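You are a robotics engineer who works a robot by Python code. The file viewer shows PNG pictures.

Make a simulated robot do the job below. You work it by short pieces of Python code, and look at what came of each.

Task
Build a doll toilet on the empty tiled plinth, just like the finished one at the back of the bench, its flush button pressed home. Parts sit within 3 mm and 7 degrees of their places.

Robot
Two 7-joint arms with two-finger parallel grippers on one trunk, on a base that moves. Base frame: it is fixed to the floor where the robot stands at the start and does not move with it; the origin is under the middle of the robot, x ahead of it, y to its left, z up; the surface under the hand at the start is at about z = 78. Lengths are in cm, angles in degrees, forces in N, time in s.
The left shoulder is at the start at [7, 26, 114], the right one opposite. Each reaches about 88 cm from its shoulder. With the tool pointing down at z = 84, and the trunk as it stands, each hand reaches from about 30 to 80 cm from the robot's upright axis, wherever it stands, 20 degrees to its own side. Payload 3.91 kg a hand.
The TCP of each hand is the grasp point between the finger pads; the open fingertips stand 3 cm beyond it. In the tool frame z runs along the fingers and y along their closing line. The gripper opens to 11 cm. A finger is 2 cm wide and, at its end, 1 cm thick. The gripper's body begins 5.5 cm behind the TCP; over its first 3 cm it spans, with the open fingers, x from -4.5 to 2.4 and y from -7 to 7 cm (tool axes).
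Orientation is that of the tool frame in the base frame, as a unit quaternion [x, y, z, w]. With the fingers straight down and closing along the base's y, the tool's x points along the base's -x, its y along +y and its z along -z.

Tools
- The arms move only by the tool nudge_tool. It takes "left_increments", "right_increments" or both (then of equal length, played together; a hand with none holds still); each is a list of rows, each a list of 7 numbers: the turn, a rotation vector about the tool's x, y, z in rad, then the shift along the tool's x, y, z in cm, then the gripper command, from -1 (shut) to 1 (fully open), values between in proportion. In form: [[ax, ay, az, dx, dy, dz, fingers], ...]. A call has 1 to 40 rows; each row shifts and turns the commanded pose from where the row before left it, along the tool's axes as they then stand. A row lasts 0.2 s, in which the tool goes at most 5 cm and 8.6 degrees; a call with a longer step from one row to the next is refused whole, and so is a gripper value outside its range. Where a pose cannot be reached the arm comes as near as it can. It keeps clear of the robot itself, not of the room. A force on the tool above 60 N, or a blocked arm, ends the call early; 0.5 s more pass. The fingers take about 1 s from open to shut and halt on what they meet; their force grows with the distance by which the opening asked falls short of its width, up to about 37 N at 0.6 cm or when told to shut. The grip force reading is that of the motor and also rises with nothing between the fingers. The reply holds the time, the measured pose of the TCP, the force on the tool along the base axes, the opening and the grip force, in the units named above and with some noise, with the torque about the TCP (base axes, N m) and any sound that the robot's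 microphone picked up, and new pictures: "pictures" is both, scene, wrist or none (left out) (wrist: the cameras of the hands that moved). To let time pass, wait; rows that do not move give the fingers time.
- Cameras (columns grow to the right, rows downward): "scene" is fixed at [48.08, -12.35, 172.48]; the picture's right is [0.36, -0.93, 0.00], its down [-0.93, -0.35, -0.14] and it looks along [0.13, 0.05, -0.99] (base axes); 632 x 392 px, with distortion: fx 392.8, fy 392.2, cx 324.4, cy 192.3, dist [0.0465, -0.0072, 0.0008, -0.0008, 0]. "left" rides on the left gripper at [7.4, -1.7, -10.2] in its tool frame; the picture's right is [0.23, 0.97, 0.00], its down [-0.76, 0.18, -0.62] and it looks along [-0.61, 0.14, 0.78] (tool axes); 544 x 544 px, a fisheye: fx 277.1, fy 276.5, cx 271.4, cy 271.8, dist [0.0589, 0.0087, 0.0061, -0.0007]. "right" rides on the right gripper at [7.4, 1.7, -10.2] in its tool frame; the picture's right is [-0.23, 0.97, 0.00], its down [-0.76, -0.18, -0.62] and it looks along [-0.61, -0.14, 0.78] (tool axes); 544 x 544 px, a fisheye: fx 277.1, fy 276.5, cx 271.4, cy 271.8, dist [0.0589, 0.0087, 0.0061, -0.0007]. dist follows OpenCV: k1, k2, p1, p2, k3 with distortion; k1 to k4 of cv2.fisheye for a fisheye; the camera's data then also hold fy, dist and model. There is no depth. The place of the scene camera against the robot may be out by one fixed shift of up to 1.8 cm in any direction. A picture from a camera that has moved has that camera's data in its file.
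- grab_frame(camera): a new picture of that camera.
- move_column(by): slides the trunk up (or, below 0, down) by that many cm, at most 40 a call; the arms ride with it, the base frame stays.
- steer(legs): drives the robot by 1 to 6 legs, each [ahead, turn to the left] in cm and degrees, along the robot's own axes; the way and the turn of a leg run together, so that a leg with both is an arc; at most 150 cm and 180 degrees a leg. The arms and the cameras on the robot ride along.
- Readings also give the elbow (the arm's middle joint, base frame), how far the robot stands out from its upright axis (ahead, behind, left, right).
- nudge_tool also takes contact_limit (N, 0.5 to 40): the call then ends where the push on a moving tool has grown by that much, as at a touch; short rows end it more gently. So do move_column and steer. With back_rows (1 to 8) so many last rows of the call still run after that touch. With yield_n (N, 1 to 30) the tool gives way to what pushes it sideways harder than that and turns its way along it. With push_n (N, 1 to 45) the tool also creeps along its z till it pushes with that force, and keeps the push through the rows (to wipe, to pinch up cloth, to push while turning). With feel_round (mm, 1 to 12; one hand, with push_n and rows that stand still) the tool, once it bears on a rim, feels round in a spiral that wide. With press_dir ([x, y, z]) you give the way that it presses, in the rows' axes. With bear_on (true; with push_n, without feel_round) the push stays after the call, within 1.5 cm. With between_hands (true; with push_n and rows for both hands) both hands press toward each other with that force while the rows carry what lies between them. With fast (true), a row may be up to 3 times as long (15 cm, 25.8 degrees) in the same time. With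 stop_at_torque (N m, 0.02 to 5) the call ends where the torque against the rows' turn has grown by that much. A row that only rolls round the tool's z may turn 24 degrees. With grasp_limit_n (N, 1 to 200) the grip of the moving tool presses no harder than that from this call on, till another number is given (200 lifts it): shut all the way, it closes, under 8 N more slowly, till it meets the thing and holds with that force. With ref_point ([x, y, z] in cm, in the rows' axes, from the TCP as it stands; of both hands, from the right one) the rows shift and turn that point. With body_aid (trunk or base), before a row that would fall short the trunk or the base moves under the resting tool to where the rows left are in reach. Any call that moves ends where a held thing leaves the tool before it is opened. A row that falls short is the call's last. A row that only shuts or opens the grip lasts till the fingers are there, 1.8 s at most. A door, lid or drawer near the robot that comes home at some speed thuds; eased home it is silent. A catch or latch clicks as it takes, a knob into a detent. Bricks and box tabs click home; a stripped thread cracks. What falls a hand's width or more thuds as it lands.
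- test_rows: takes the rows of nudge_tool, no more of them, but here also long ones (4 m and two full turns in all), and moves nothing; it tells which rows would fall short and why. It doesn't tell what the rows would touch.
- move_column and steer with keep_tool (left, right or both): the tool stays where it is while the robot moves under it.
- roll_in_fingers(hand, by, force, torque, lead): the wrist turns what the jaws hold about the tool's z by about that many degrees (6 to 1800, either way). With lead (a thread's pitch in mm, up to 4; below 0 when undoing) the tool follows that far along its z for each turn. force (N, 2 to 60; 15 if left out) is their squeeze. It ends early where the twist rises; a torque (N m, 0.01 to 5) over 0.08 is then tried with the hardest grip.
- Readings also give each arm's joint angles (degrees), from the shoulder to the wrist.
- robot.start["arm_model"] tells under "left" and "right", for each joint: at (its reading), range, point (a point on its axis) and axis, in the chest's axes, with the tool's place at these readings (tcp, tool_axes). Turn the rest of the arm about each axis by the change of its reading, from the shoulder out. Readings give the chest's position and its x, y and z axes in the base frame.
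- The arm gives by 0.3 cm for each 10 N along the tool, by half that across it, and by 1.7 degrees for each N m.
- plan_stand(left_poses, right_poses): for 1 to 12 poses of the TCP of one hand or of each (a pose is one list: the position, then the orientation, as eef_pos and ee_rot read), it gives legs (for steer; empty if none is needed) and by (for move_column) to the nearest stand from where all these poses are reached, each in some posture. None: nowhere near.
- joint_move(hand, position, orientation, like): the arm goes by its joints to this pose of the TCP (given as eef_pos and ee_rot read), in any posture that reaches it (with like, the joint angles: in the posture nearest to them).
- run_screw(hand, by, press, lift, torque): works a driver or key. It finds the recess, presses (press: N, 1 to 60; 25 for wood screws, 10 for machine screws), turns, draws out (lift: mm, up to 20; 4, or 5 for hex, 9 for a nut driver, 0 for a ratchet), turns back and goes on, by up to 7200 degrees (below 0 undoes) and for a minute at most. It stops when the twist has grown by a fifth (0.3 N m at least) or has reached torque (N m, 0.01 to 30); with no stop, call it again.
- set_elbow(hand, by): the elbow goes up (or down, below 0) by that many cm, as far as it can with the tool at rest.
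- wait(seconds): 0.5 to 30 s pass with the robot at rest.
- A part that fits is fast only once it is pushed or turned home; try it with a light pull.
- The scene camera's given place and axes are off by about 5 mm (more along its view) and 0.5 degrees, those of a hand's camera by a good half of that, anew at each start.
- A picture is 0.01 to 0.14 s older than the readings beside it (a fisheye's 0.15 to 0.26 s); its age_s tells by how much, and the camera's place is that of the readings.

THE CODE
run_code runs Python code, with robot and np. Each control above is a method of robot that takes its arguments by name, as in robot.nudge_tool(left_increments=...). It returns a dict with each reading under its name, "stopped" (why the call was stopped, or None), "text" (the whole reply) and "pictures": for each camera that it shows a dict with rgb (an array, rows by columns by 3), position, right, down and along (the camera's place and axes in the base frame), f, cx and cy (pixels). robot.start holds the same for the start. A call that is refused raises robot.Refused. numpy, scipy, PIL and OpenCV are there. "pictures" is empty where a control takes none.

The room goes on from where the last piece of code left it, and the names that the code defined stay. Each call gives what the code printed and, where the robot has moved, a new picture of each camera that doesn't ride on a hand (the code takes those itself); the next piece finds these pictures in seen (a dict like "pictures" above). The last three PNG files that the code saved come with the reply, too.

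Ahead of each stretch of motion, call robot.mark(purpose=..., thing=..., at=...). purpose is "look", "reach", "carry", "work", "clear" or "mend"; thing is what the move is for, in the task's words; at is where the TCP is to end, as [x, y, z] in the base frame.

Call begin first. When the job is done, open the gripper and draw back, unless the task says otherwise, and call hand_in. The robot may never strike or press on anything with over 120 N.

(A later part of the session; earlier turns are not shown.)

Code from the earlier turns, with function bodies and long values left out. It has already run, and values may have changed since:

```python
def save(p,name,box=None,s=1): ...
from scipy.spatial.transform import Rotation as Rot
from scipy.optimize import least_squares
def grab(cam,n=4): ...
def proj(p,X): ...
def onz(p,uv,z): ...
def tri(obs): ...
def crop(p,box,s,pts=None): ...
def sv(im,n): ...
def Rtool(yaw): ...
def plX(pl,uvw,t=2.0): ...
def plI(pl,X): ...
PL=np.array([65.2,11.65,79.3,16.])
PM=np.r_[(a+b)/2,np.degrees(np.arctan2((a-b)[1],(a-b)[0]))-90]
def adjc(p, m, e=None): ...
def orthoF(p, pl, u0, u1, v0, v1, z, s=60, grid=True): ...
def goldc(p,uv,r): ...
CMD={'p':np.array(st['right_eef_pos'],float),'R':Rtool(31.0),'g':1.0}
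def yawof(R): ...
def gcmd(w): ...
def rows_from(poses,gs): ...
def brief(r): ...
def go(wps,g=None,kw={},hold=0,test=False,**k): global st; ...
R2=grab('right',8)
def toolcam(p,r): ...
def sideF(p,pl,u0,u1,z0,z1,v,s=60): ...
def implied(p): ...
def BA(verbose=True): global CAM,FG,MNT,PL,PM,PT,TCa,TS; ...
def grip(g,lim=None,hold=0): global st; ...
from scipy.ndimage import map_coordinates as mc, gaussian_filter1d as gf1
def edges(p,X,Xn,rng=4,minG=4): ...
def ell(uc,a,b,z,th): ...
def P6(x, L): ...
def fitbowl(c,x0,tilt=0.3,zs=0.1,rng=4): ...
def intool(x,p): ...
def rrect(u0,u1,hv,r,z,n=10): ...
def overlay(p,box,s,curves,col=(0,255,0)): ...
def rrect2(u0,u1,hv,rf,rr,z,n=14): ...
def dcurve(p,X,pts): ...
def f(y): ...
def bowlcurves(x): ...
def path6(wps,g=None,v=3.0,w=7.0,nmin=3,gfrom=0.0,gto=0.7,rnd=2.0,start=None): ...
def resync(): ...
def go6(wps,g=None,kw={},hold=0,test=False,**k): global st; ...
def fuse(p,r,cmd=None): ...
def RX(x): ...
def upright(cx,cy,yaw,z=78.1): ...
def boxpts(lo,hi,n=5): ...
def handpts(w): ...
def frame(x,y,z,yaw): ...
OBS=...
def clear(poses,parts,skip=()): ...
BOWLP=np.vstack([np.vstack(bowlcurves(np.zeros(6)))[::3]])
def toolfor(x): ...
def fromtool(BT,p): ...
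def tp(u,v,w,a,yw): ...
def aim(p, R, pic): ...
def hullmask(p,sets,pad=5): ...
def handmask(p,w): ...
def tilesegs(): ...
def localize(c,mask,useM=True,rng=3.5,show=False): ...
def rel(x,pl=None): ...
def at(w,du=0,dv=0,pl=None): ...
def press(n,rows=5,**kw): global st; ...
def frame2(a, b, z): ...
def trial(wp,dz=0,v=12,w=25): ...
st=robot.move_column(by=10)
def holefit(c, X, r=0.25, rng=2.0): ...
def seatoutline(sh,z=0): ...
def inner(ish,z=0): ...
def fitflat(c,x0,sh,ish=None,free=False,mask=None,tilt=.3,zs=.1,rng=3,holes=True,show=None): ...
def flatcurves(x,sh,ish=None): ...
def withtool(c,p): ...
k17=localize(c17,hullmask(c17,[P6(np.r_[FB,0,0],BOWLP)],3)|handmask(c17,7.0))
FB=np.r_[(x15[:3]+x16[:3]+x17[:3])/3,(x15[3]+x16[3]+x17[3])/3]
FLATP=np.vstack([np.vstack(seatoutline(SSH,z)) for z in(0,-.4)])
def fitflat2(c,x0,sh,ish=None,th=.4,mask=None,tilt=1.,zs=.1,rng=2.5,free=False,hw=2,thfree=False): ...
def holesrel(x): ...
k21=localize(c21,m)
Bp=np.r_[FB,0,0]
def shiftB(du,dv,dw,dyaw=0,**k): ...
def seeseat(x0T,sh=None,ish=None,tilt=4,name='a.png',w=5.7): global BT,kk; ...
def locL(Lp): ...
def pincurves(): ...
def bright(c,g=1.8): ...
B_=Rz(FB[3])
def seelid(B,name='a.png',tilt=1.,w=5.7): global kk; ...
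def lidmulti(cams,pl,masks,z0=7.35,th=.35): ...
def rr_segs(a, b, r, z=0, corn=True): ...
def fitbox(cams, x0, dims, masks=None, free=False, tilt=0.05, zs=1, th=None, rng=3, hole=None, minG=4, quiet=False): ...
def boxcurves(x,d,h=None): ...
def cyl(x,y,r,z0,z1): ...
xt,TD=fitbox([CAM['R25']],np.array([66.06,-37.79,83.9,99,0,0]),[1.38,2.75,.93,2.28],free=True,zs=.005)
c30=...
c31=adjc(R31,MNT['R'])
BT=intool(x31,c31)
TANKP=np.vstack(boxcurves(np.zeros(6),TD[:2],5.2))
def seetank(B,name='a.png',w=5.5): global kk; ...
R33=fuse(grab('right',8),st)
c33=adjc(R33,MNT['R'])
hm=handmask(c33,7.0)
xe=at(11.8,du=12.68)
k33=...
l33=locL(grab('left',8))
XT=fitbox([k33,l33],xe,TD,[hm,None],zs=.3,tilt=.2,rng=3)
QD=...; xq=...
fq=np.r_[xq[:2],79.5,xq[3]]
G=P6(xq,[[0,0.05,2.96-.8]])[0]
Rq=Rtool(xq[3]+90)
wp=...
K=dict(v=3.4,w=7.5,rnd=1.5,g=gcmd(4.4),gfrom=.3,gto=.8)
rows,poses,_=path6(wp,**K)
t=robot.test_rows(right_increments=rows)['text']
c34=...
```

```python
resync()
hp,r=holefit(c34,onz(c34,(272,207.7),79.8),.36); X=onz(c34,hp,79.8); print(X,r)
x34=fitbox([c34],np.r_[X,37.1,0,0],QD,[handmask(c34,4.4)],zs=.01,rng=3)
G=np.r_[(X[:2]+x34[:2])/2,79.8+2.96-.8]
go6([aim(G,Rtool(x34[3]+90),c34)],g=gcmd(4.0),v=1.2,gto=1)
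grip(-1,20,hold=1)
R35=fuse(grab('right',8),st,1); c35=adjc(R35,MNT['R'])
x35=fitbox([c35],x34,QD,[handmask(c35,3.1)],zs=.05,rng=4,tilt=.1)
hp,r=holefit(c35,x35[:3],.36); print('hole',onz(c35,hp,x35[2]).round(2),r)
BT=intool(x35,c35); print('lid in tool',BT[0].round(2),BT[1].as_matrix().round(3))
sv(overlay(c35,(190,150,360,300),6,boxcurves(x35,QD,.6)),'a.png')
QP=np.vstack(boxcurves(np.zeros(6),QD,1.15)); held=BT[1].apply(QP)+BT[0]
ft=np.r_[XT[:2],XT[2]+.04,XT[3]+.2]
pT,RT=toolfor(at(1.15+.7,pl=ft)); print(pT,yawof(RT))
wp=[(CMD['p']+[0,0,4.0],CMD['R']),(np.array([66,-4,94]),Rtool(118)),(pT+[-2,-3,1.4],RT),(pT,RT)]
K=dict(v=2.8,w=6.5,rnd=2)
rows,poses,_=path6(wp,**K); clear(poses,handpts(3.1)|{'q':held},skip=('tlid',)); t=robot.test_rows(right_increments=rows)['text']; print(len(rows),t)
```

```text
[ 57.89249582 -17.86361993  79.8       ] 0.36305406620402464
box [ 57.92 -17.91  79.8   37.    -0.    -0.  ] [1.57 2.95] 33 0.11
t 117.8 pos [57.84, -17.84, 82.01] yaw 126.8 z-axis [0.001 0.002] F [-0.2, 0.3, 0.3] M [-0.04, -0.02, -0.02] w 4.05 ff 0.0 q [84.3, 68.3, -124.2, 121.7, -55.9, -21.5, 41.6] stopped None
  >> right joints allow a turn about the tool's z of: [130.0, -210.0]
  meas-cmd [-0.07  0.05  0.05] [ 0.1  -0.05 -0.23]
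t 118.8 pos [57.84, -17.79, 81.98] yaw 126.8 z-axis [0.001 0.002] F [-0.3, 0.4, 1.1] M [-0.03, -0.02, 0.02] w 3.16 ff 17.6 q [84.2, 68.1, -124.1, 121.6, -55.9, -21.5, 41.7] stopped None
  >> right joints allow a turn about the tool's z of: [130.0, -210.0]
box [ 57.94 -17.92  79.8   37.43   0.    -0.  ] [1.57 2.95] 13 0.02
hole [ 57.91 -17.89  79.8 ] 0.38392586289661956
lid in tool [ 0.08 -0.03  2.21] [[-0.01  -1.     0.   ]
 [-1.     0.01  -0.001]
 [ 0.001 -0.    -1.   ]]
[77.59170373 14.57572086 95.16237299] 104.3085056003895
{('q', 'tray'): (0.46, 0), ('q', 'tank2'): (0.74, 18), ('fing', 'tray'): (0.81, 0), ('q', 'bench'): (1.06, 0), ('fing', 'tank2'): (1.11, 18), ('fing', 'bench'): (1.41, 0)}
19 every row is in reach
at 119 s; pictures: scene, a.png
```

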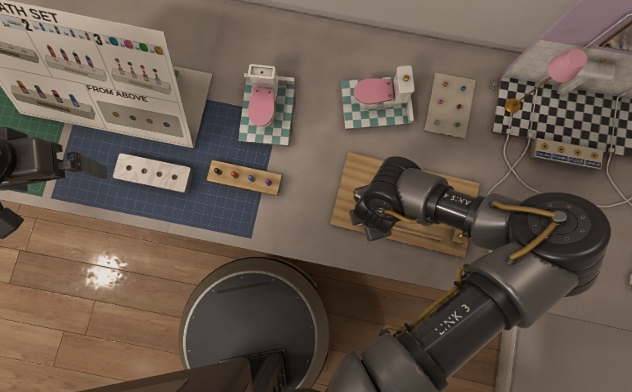

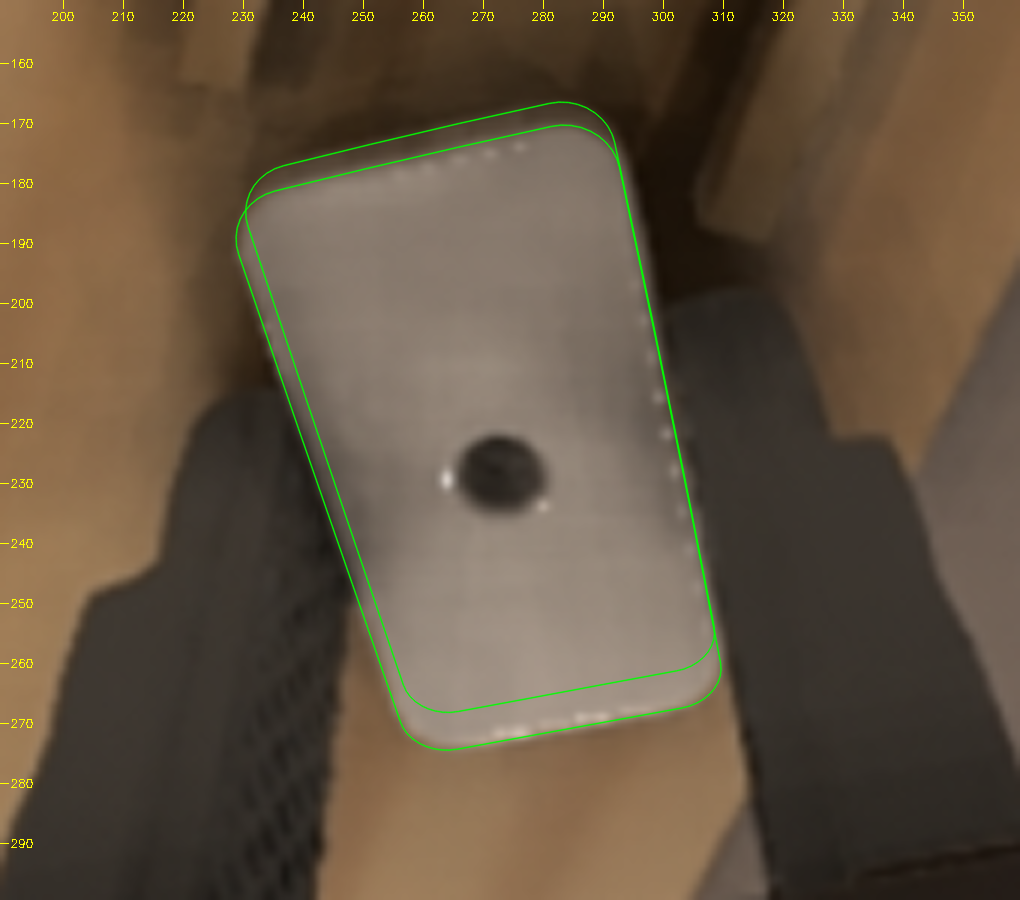

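```python
BT=(np.array([.09,-.01,2.21]),Rot.from_matrix([[0,-1,0],[-1,0,0],[0,0,-1]]))
pT,RT=toolfor(at(1.15+.6,pl=ft))
wp=[(CMD['p']+[0,0,4.0],CMD['R']),(np.array([66,-4,94]),Rtool(118)),(pT+[-2,-3,1.5],RT),(pT,RT)]
robot.mark(purpose='carry',thing='cistern lid',at=list(pT-[0,0,1.1]))
go6(wp,hold=2,**K)
R36=fuse(grab('right',8),st); c36=adjc(R36,MNT['R']); L36=grab('left',8)
save(R36,'r.png',None,2); sv(crop(L36,(20,190,110,280),9),'l.png')
```

```text
t 123.1 pos [77.7, 14.66, 95.25] yaw 105.1 z-axis [-0.     0.003] F [0.2, 0.1, -0.2] M [-0.02, -0.05, 0.03] w 3.16 ff 18.0 q [97.0, 15.0, -119.8, 53.9, -70.5, 21.8, 56.9] stopped None
  >> right joints allow a turn about the tool's z of: [120.0, -240.0]
  meas-cmd [0.09 0.07 0.18] [0.16 0.02 0.22]
at 123 s; pictures: scene, r.png, l.png
```

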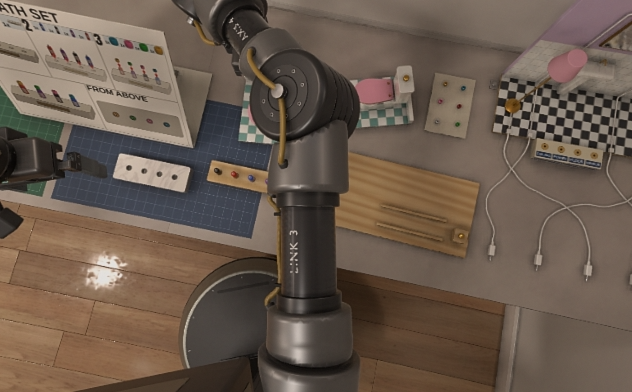

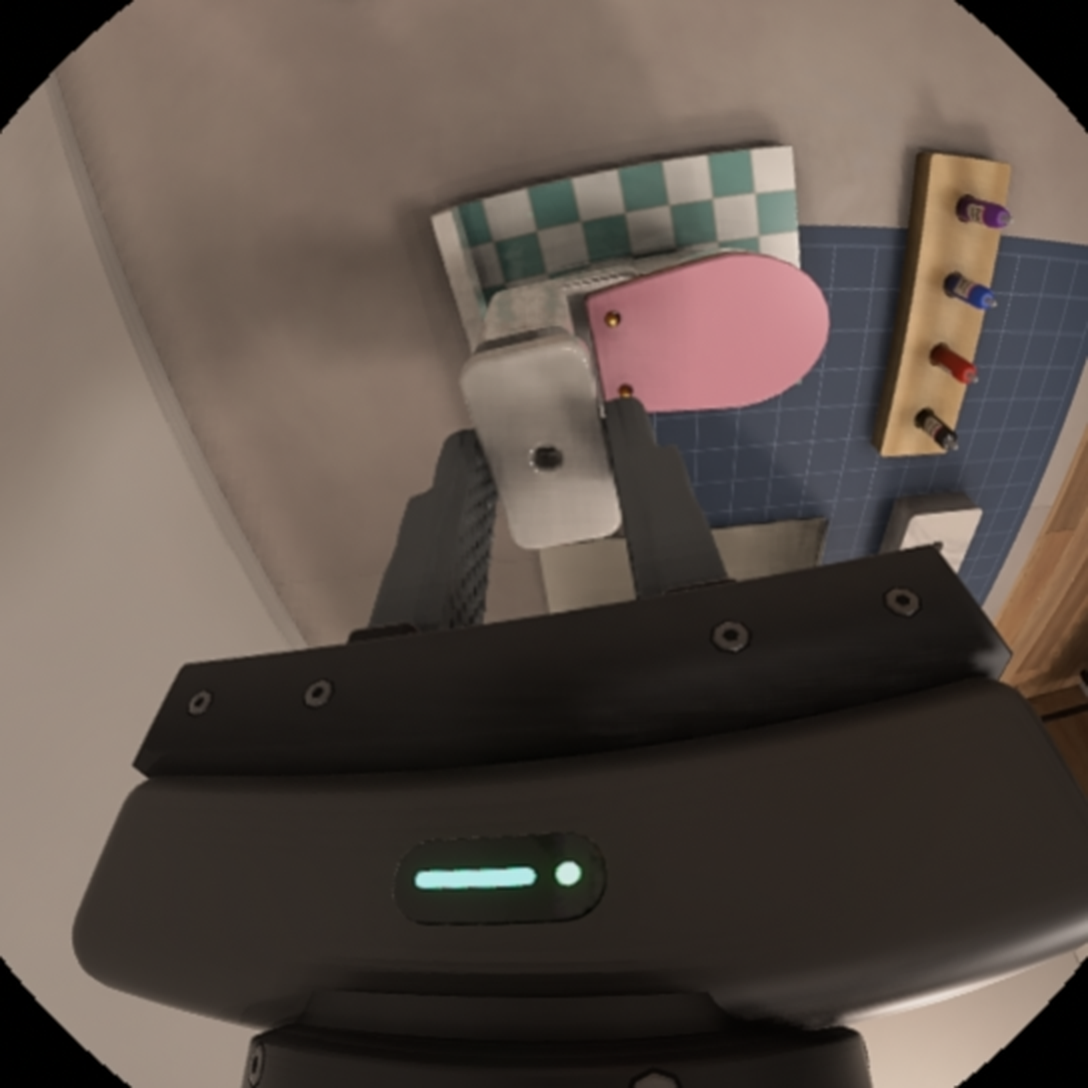

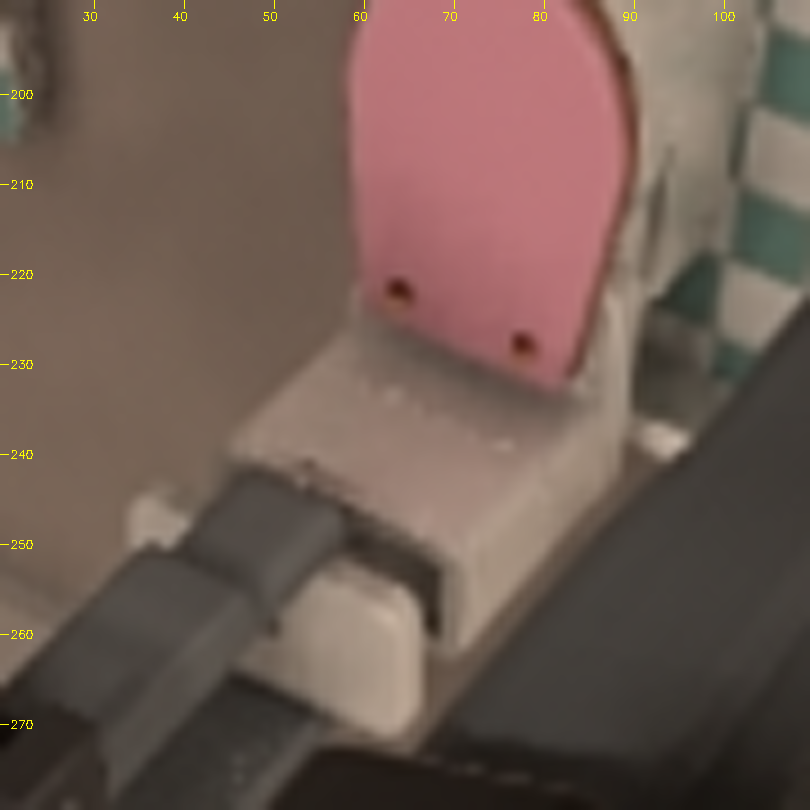

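```python
def seeq(B,name='a.png',w=3.15):
    global kk
    Rr=fuse(grab('right',8),st); c=adjc(Rr,MNT['R']); hm=handmask(c,w)
    xp=fromtool(B,c); m=hullmask(c,[P6(Bp,BOWLP),P6(at(7.5),FLATP),P6(XT,TANKP),P6(xp,QP)],3)|hullmask(c,[plX(PL,boxpts([15.2,-6,0],[16,6,2.3]))],2)|hm
    kk=localize(c,m,useM=False); xp=fromtool(B,kk)
    hp,r=holefit(kk,xp[:3],.38); Xh=onz(kk,hp,xp[2])
    print('hole px',hp.round(1),'lid in tank frame',plI(ft,xp[:3]).round(3),'by hole',plI(ft,Xh).round(3),'yaw',round(xp[3]-ft[3],2),'tilt',xp[4:].round(2))
    print('hinge holes',[plI(FB,onz(kk,holefit(kk,plX(FB,[9.94,v-.04,7.45]),.26)[0],FB[2]+7.45)).round(3) for v in(1.4,-1.4)])
    sv(np.hstack([crop(bright(kk,1.2),(220,130,330,285),6),overlay(bright(kk,1.2),(220,130,330,285),6,boxcurves(xp,QD)+boxcurves(np.r_[ft,0,0],TD,5.2)+pincurves())]),name); return xp
xp=seeq(BT)
l36=locL(L36)
sv(overlay(l36,(20,205,100,285),11,boxcurves(xp,QD,.6)+boxcurves(np.r_[ft,0,0],TD)),'b.png')
```

```text
localize [-0.09  0.04 -0.05 -0.01  0.31  0.01] n 170 0 med 0.07
hole px [273.4 228.8] lid in tank frame [-0.099 -0.006  1.923] by hole [-0.112  0.053  1.923] yaw 0.16 tilt [0.3  0.25]
hinge holes [array([9.858, 1.347, 7.45 ]), array([ 9.863, -1.469,  7.45 ])]
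L 12 [ 0.    0.01  0.05  0.04 -0.08  0.06]
at 123 s; pictures: a.png, b.png
```

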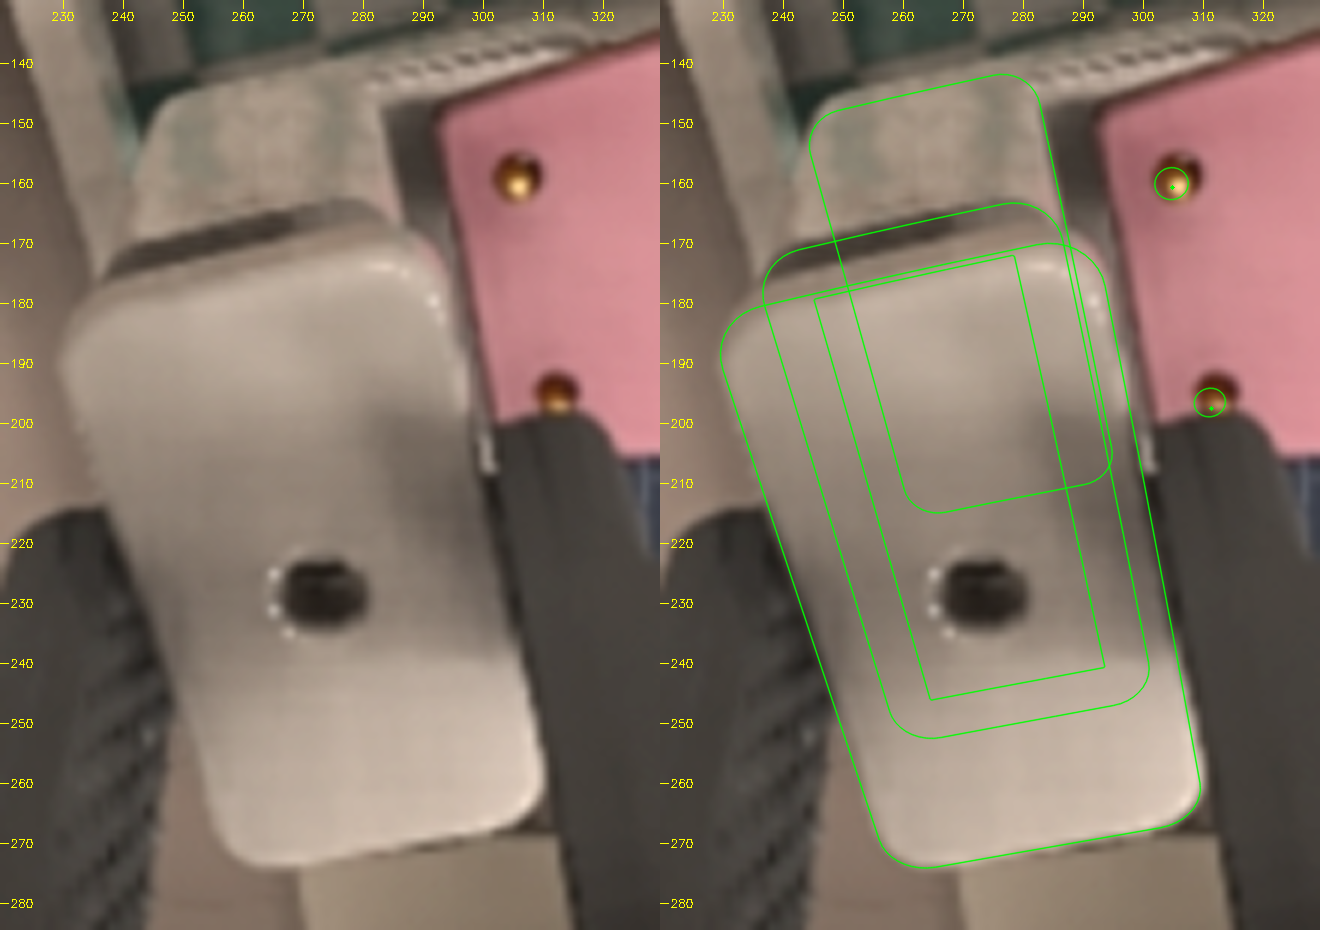

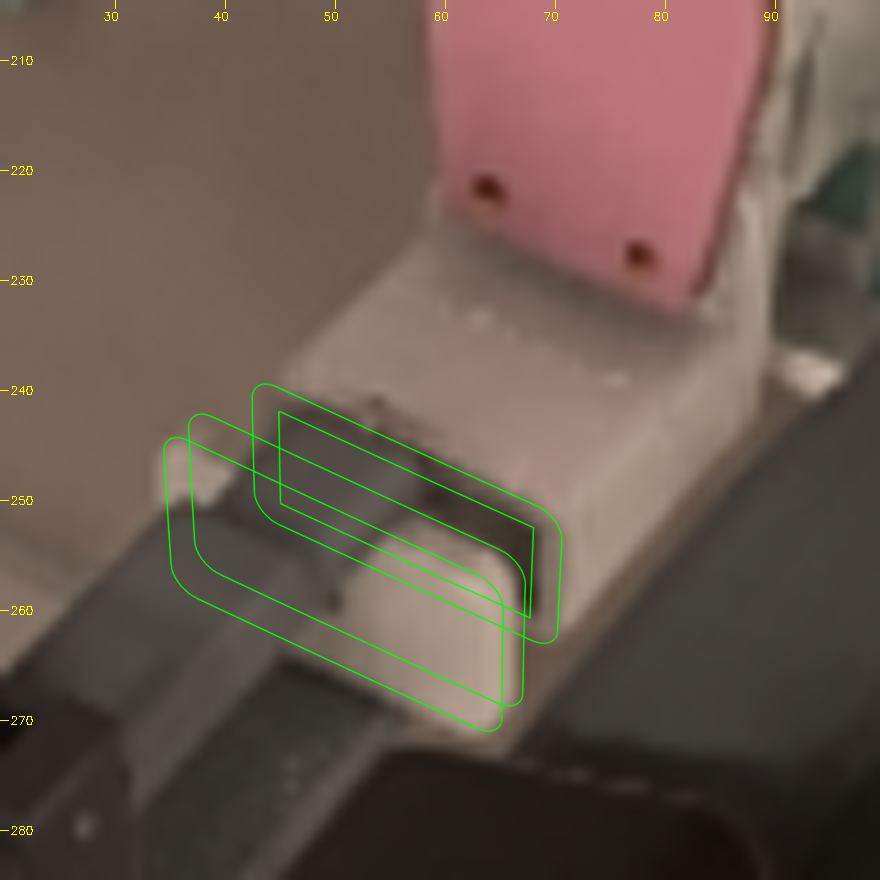

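```python
p0=CMD['p'].copy(); Rn=Rot.from_euler('z',-.16,degrees=True)*CMD['R']
go6([(p0+B_@[.09,-.02,-.35],Rn),(p0+B_@[.09,-.02,-1.6],Rn)],v=.2,rnd=.05,kw={'contact_limit':4})
xp=seeq(BT)
```

```text
t 125.6 pos [77.73, 14.52, 94.22] yaw 104.5 z-axis [-0.002  0.004] F [-0.4, -0.4, 0.5] M [-0.05, -0.02, -0.03] w 3.16 ff 18.3 q [95.7, 14.6, -120.0, 52.5, -69.9, 21.6, 56.8] stopped stopped in row 10 (right hand): the force on the tool changed by as much as was asked; the commanded pose now lies on the row's line, as far along as the tool got
  >> right joints allow a turn about the tool's z of: [120.0, -240.0]
  >> stopped in row 10 (right hand): the force on the tool changed by as much as was asked; the commanded pose now lies on the row's line, as far along as the tool got
  meas-cmd [ 0.03 -0.08  0.75] [ 0.23  0.11 -0.19]
localize [-0.01  0.02 -0.04 -0.02  0.19  0.06] n 168 0 med 0.07
hole px [273.4 228.6] lid in tank frame [ 0.062 -0.104  0.868] by hole [ 0.048 -0.053  0.868] yaw -0.39 tilt [0.23 0.26]
hinge holes [array([9.95 , 1.422, 7.45 ]), array([ 9.86, -1.46,  7.45])]
at 126 s; pictures: scene, a.png
```

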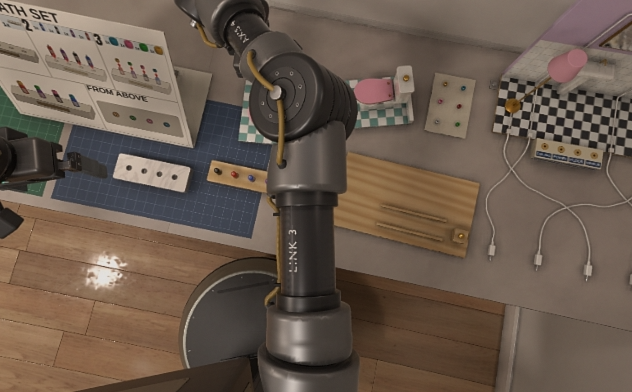

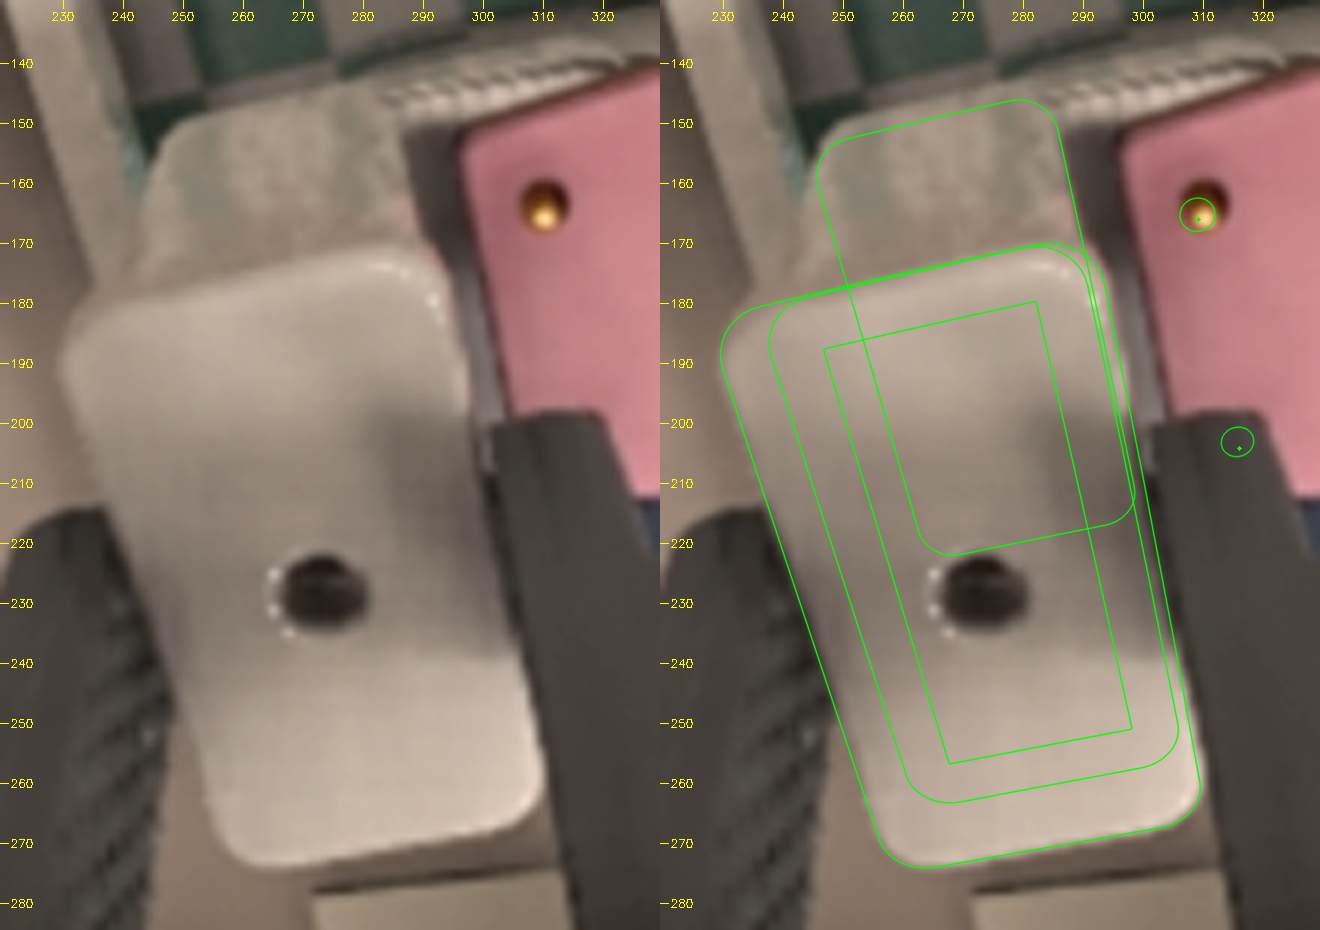

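```python
xqm=fitbox([CAM['R1'],CAM['S0'],CAM['R2'],k17,k21],at(12.45,du=12.7,pl=PM),QD,[handmask(R2,11),None,handmask(R2,8.2),handmask(R2,7),handmask(R2,5.7)],zs=1,rng=3,minG=3)
print('model lid top',plI(PM,xqm[:3]).round(2),'mine',plI(PL,xp[:3]).round(2))
l37=locL(grab('left',10))
sv(np.hstack([crop(l37,(30,220,90,280),11),overlay(l37,(30,220,90,280),11,boxcurves(xp,QD,.6)+boxcurves(np.r_[ft,0,0],TD[:2]))]),'b.png')
sv(np.hstack([overlay(CAM['R2'],(0,245,60,325),9,boxcurves(xqm,QD,.6)),overlay(CAM['R1'],(80,230,140,310),9,boxcurves(xqm,QD,.6))]),'c.png')
```

```text
box [ 86.5  -14.69  91.79 -64.56  -0.    -0.  ] [1.57 2.95] 55 0.08
model lid top [12.64 -0.09 12.43] mine [12.73 -0.21 12.61]
L 11 [ 0.05  0.01  0.02  0.03 -0.07  0.06]
at 126 s; pictures: b.png, c.png
```

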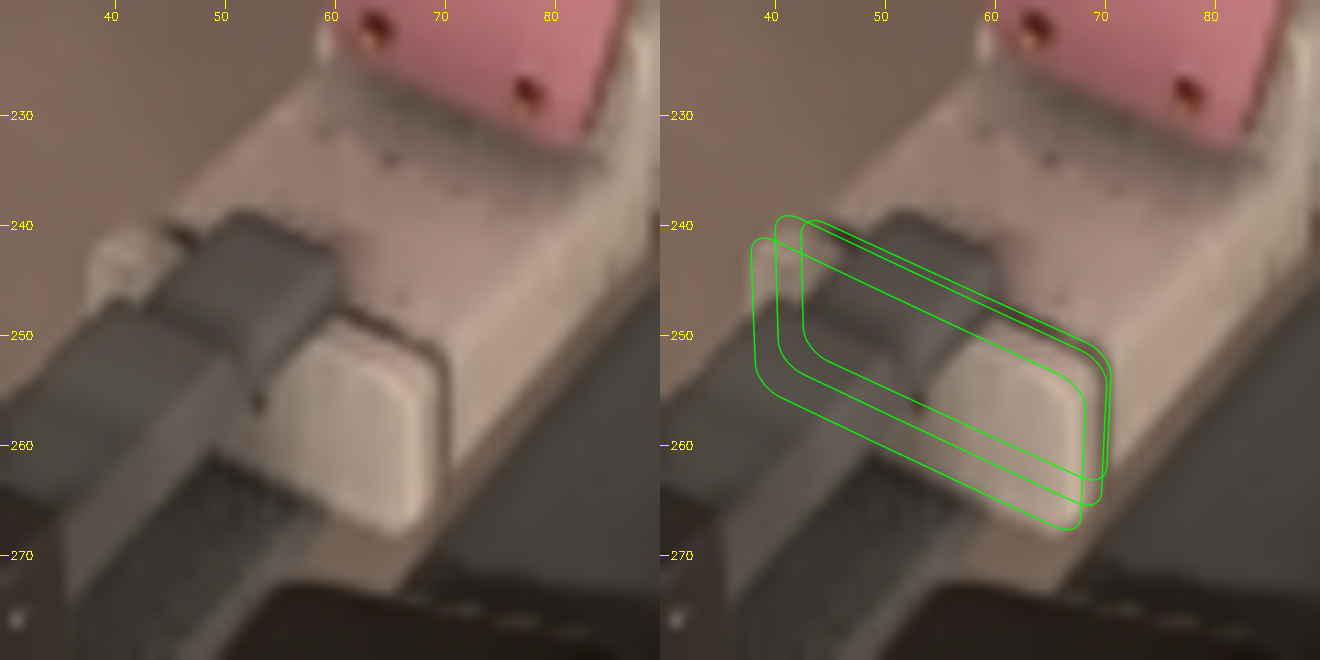

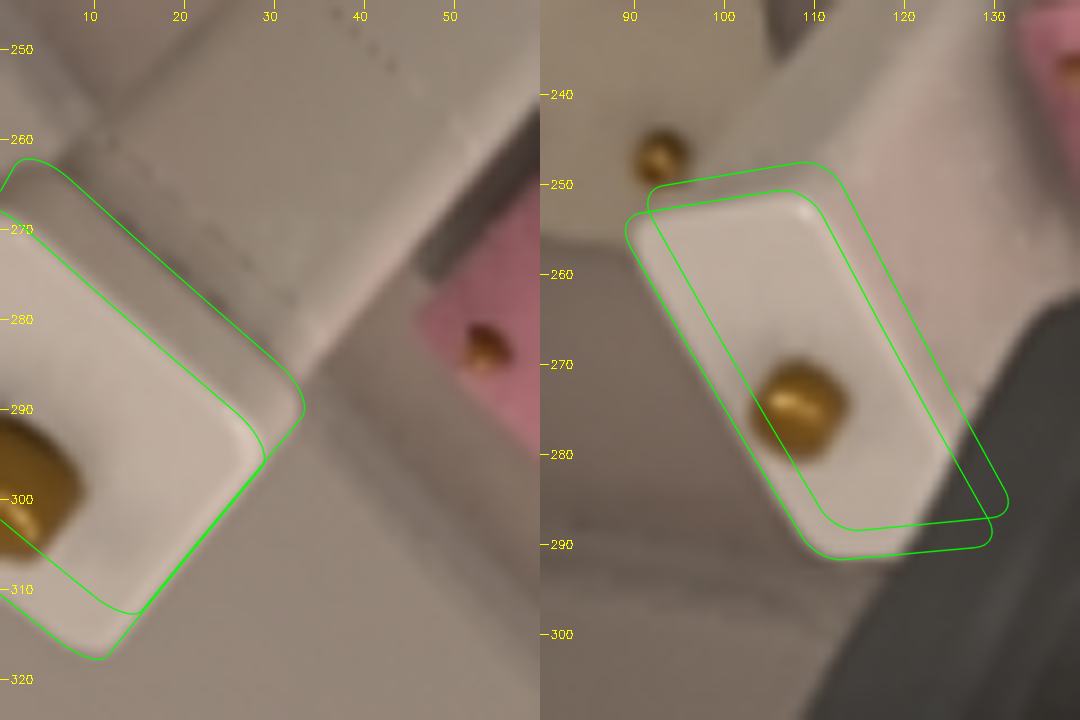

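```python
p0=CMD['p'].copy(); Rn=Rot.from_euler('z',.25,degrees=True)*CMD['R']
go6([(p0+B_@[-.045,.08,.03],Rn),(p0+B_@[-.045,.08,-.5],Rn)],v=.1,rnd=.02,kw={'contact_limit':4})
xp=seeq(BT); print('mine',plI(PL,xp[:3]).round(2))
l38=locL(grab('left',10))
sv(np.hstack([crop(l38,(30,220,90,280),11),overlay(l38,(30,220,90,280),11,boxcurves(xp,QD,.6)+boxcurves(np.r_[ft,0,0],TD[:2]))]),'b.png')
```

```text
t 127.8 pos [77.69, 14.68, 93.87] yaw 105.0 z-axis [-0.002  0.001] F [-0.7, 0.1, 1.8] M [-0.07, 0.02, 0.0] w 3.16 ff 18.4 q [95.3, 14.4, -120.1, 52.2, -69.6, 21.4, 56.4] stopped None
  >> right joints allow a turn about the tool's z of: [120.0, -240.0]
  meas-cmd [-0.    0.13  0.15] [-0.14 -0.01  0.26]
localize [ 0.04 -0.01 -0.01 -0.04  0.16  0.05] n 165 0 med 0.08
hole px [273.4 228.6] lid in tank frame [0.025 0.016 0.447] by hole [0.01  0.066 0.447] yaw 0.12 tilt [0.21 0.08]
hinge holes [array([9.95 , 1.345, 7.45 ]), array([ 9.87 , -1.452,  7.45 ])]
mine [12.69 -0.09 12.18]
L 11 [ 0.04  0.01  0.04  0.03 -0.07  0.05]
at 128 s; pictures: scene, a.png, b.png
```

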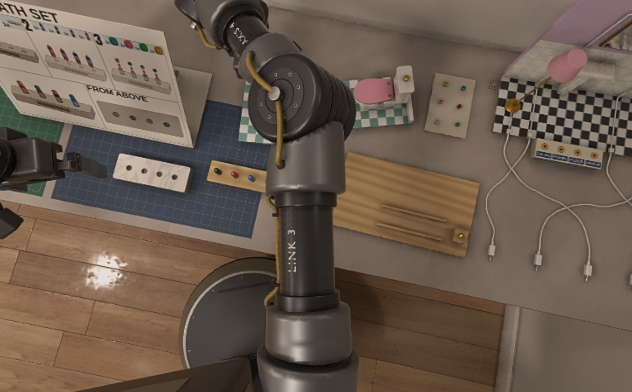

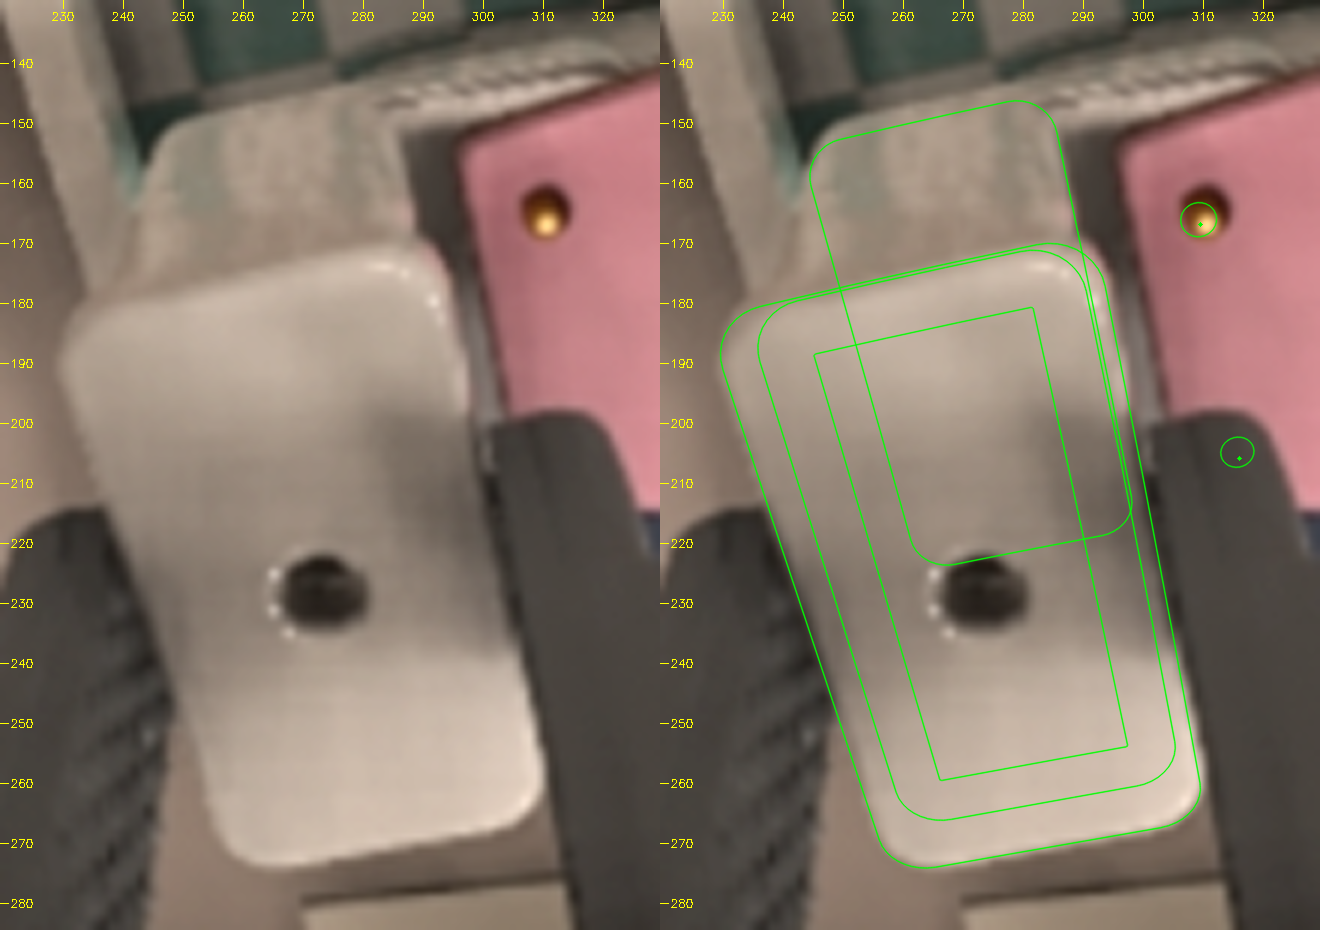

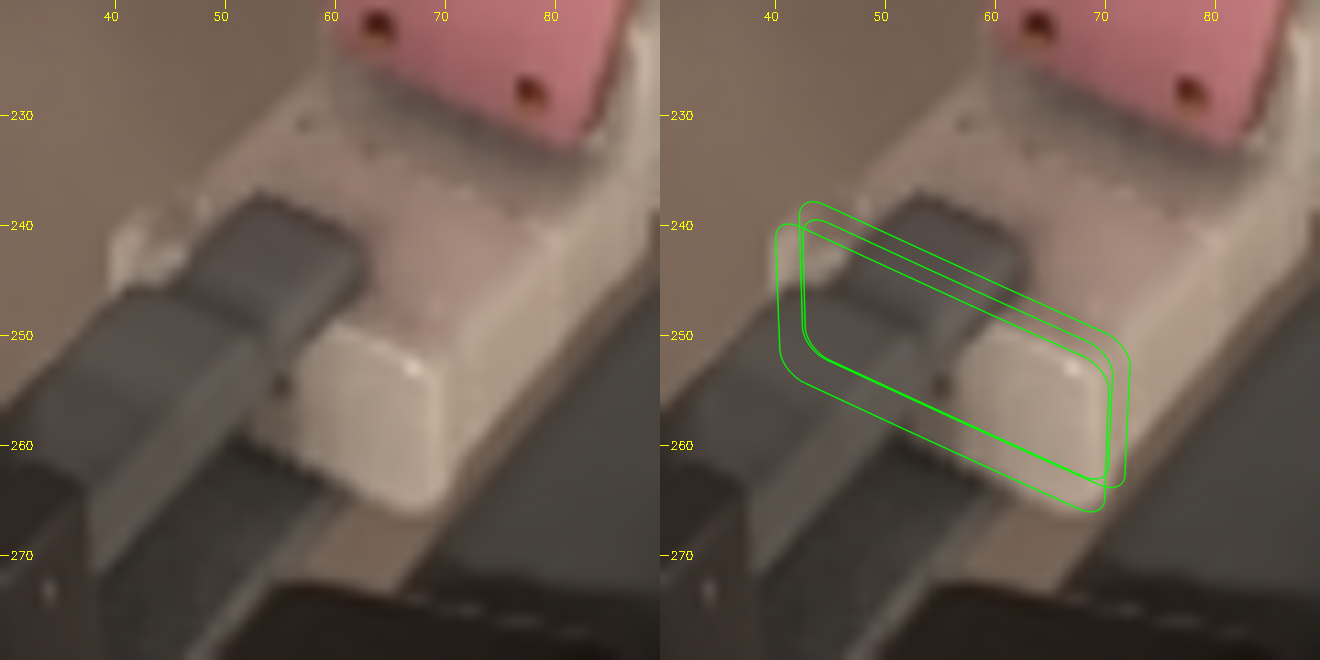

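```python
robot.mark(purpose='clear',thing='cistern lid',at=list(CMD['p']+[0,0,3]))
go6([(CMD['p']+[0,0,.2],CMD['R'])],g=gcmd(4.4),nmin=3,gto=.7,hold=3)
R39=fuse(grab('right',8),st); c39=adjc(R39,MNT['R']); hm=handmask(c39,4.4)
def toiletmask(c): return hullmask(c,[P6(Bp,BOWLP),P6(at(7.5),FLATP),P6(XT,TANKP),P6(xp,QP)],3)|hullmask(c,[plX(PL,boxpts([15.2,-6,0],[16,6,2.3]))],2)
k39=localize(c39,toiletmask(c39)|hm,useM=False); l39=locL(grab('left',10))
XQ=fitbox([k39,l39],np.r_[xp[:2],xp[2]+.12,xp[3],0,0],QD,[hm,None],zs=.3,tilt=.2,rng=3); print('lid',plI(PL,XQ[:3]).round(3),round(XQ[3]-PL[3],2))
hp,r=holefit(k39,XQ[:3],.38); XH=onz(k39,hp,XQ[2]); print('hole',plI(PL,XH).round(3),r)
sv(np.hstack([overlay(k39,(220,150,330,285),5,boxcurves(XQ,QD)),overlay(l39,(30,205,90,280),9,boxcurves(XQ,QD))]),'a.png')
OBS['tank2']=(np.r_[XT[:2],XT[2]-5.2,XT[3]],[-1.57,-2.95,0],[1.57,2.95,5.8]); del OBS['tlid']
G=np.array([61.05,-39.13,81.8+2.96-.55]); Rb=Rtool(105)
robot.mark(purpose='reach',thing='flush button',at=list(G))
wp=[(CMD['p']+[0,0,2.6],CMD['R']),(np.array([74.5,4,96]),Rb),(np.r_[G[:2]+[1,4],89],Rb),(np.r_[G[:2],86.3],Rb)]
K=dict(v=3.8,w=7.5,rnd=1.5,g=gcmd(2.6),gfrom=.3,gto=.8)
rows,poses,_=path6(wp,**K); clear(poses,handpts(4.4)); t=robot.test_rows(right_increments=rows)['text']; print(len(rows),t)
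if t.startswith('every'):
    go6(wp,hold=1,**K)
    R40=fuse(grab('right',8),st); c40=adjc(R40,MNT['R'])
    sv(overlay(bright(c40,1.3),(220,160,330,270),9,cyl(61.05,-39.13,.58,81.15,81.8)),'b.png')
```

```text
t 129.4 pos [77.67, 14.74, 93.99] yaw 105.0 z-axis [ 0. -0.] F [-0.4, 0.0, 0.0] M [-0.01, 0.0, 0.05] w 4.35 ff 0.1 q [95.5, 14.6, -119.9, 52.8, -69.7, 21.0, 56.7] stopped None
  >> right joints allow a turn about the tool's z of: [120.0, -240.0]
  meas-cmd [-0.02  0.19  0.07] [-0.21 -0.1   0.26]
localize [-0.03  0.01 -0.11 -0.03  0.21  0.05] n 167 0 med 0.08
L 11 [ 0.05  0.    0.03  0.03 -0.07  0.06]
box [ 7.759e+01  1.446e+01  9.166e+01  1.544e+01 -1.000e-02  8.000e-02] [1.57 2.95] 46 0.39
lid [12.6   -0.143 12.293] 0.19
hole [12.626 -0.1   12.293] 0.36471224933160995
{('fing', 'tank2'): (0.57, 0)}
19 every row is in reach
t 133.7 pos [61.16, -39.18, 86.42] yaw 105.3 z-axis [ 0.002 -0.001] F [-0.5, 0.5, 0.2] M [0.02, 0.02, 0.01] w 2.69 ff 0.1 q [95.3, 99.9, -119.4, 106.2, -66.9, -7.6, 20.7] stopped None
  >> right joints allow a turn about the tool's z of: [150.0, -190.0]
  meas-cmd [ 0.11 -0.05  0.12] [-0.07 -0.09  0.27]
at 134 s; pictures: scene, a.png, b.png
```

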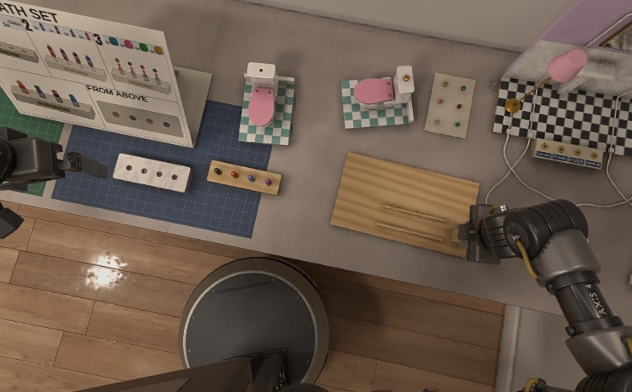

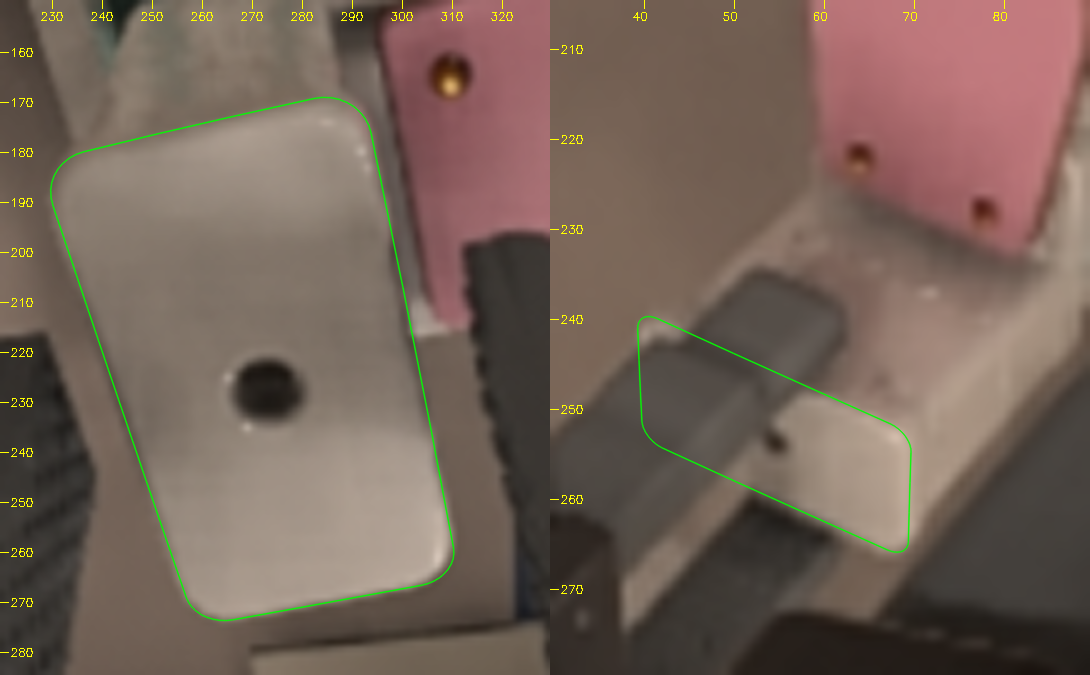

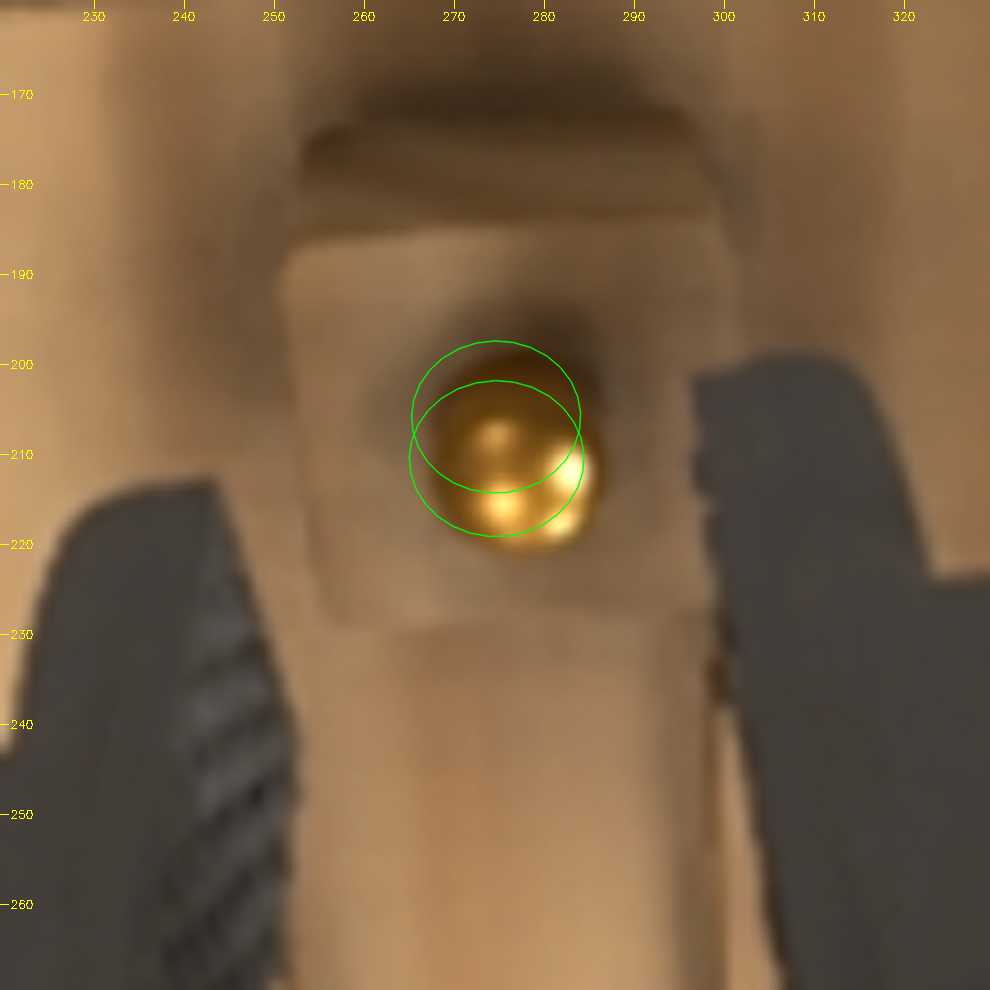

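```python
def sil(c,cx,cy,z0,z1,r,dome=0.0,n=36):
    # silhouette of an upright cylinder with a low dome: support function in the picture
    t=np.linspace(0,2*np.pi,60); P=[np.c_[cx+r*np.cos(t),cy+r*np.sin(t),0*t+z] for z in(z0,z1)]
    for fr in(.8,.5,.01): P.append(np.c_[cx+fr*r*np.cos(t),cy+fr*r*np.sin(t),0*t+z1+dome*(1-fr**2)])
    return proj(c,np.vstack(P))
def goldmask(c,uv,R=22):
    im=c['rgb'].astype(float); sat=(im[...,0]-im[...,2])/(im[...,0]+8)
    return sat
def support(c,uv0,rad):
    sat=goldmask(c,uv0); a=np.linspace(0,2*np.pi,72,endpoint=False); s=np.arange(rad*.55,rad*1.6,.2)
    P=uv0+s[None,:,None]*np.c_[np.cos(a),np.sin(a)][:,None]; v=mc(sat,[P[...,1],P[...,0]],order=1)
    k=gf1(v,3,axis=1,order=1).argmin(1); E=P[np.arange(72),k]; return E
views=[(CAM['R18'],(169.5,225.5),10),(CAM['R25'],(442.5,46),13),(c30,(349.5,173.5),10),(c31,(362,192.5),11.5),(c40,(277,210),10.5)]
ES=[support(c,np.array(uv),r) for c,uv,r in views]
def f(y):
    r=[]
    for i,((c,uv,_),E) in enumerate(zip(views,ES)):
        cc=adjc(c,np.zeros(6),np.r_[y[6+3*i:9+3*i],0,0,0]); Sx=sil(cc,y[0],y[1],y[2],y[3],y[4],y[5]); n=E-E.mean(0); 
        t=np.roll(E,-3,0)-np.roll(E,3,0); n=np.c_[t[:,1],-t[:,0]]; n/=np.linalg.norm(n,axis=1,keepdims=True)
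        r.append(((Sx@n.T).max(0)-(E*n).sum(1))*.3)
    return np.concatenate(r+[y[6:]/.08*.3,[(y[5]-.15)*1]])
s=least_squares(f,np.r_[61.05,-39.13,81.15,81.7,.58,.15,np.zeros(15)],loss='soft_l1',f_scale=.3); print(s.x[:6].round(2),s.x[6:].reshape(-1,3).round(2))
BTN=s.x[:6].copy(); e40=s.x[-3:]
X,e=tri([(c40,np.array([251,186.8])),(c31,np.array([333.5,166.3])),(c30,np.array([323.8,152.6]))]); print(X,e)
X,e=tri([(c40,np.array([299.7,182.7])),(c31,np.array([385.3,163.3])),(c30,np.array([369.3,147.7])),(CAM['R25'],np.array([465,20.5])),(CAM['R18'],np.array([145,208.3]))]); print(X,e)
sv(np.hstack([crop(bright(c,1.3),(int(uv[0])-20,int(uv[1])-20,int(uv[0])+20,int(uv[1])+20),7,E) for (c,uv,_),E in zip(views,ES)]),'a.png')
```

```text
[ 61.01 -39.12  81.18  81.84   0.56   0.15] [[-0.01  0.03 -0.02]
 [-0.   -0.05  0.01]
 [-0.06  0.06  0.02]
 [ 0.01 -0.    0.02]
 [ 0.09 -0.04 -0.03]]
[ 62.57769686 -40.37727394  80.8764757 ] [array([-0.8, -2.1]), array([-0.2,  1.4]), array([1. , 0.8])]
[ 59.69640839 -40.74292321  81.11421227] [array([-0.9, -0.3]), array([-0.4, -0.5]), array([0.2, 1. ]), array([0.5, 0. ]), array([-0.5, -0.6])]
at 134 s; pictures: a.png
```

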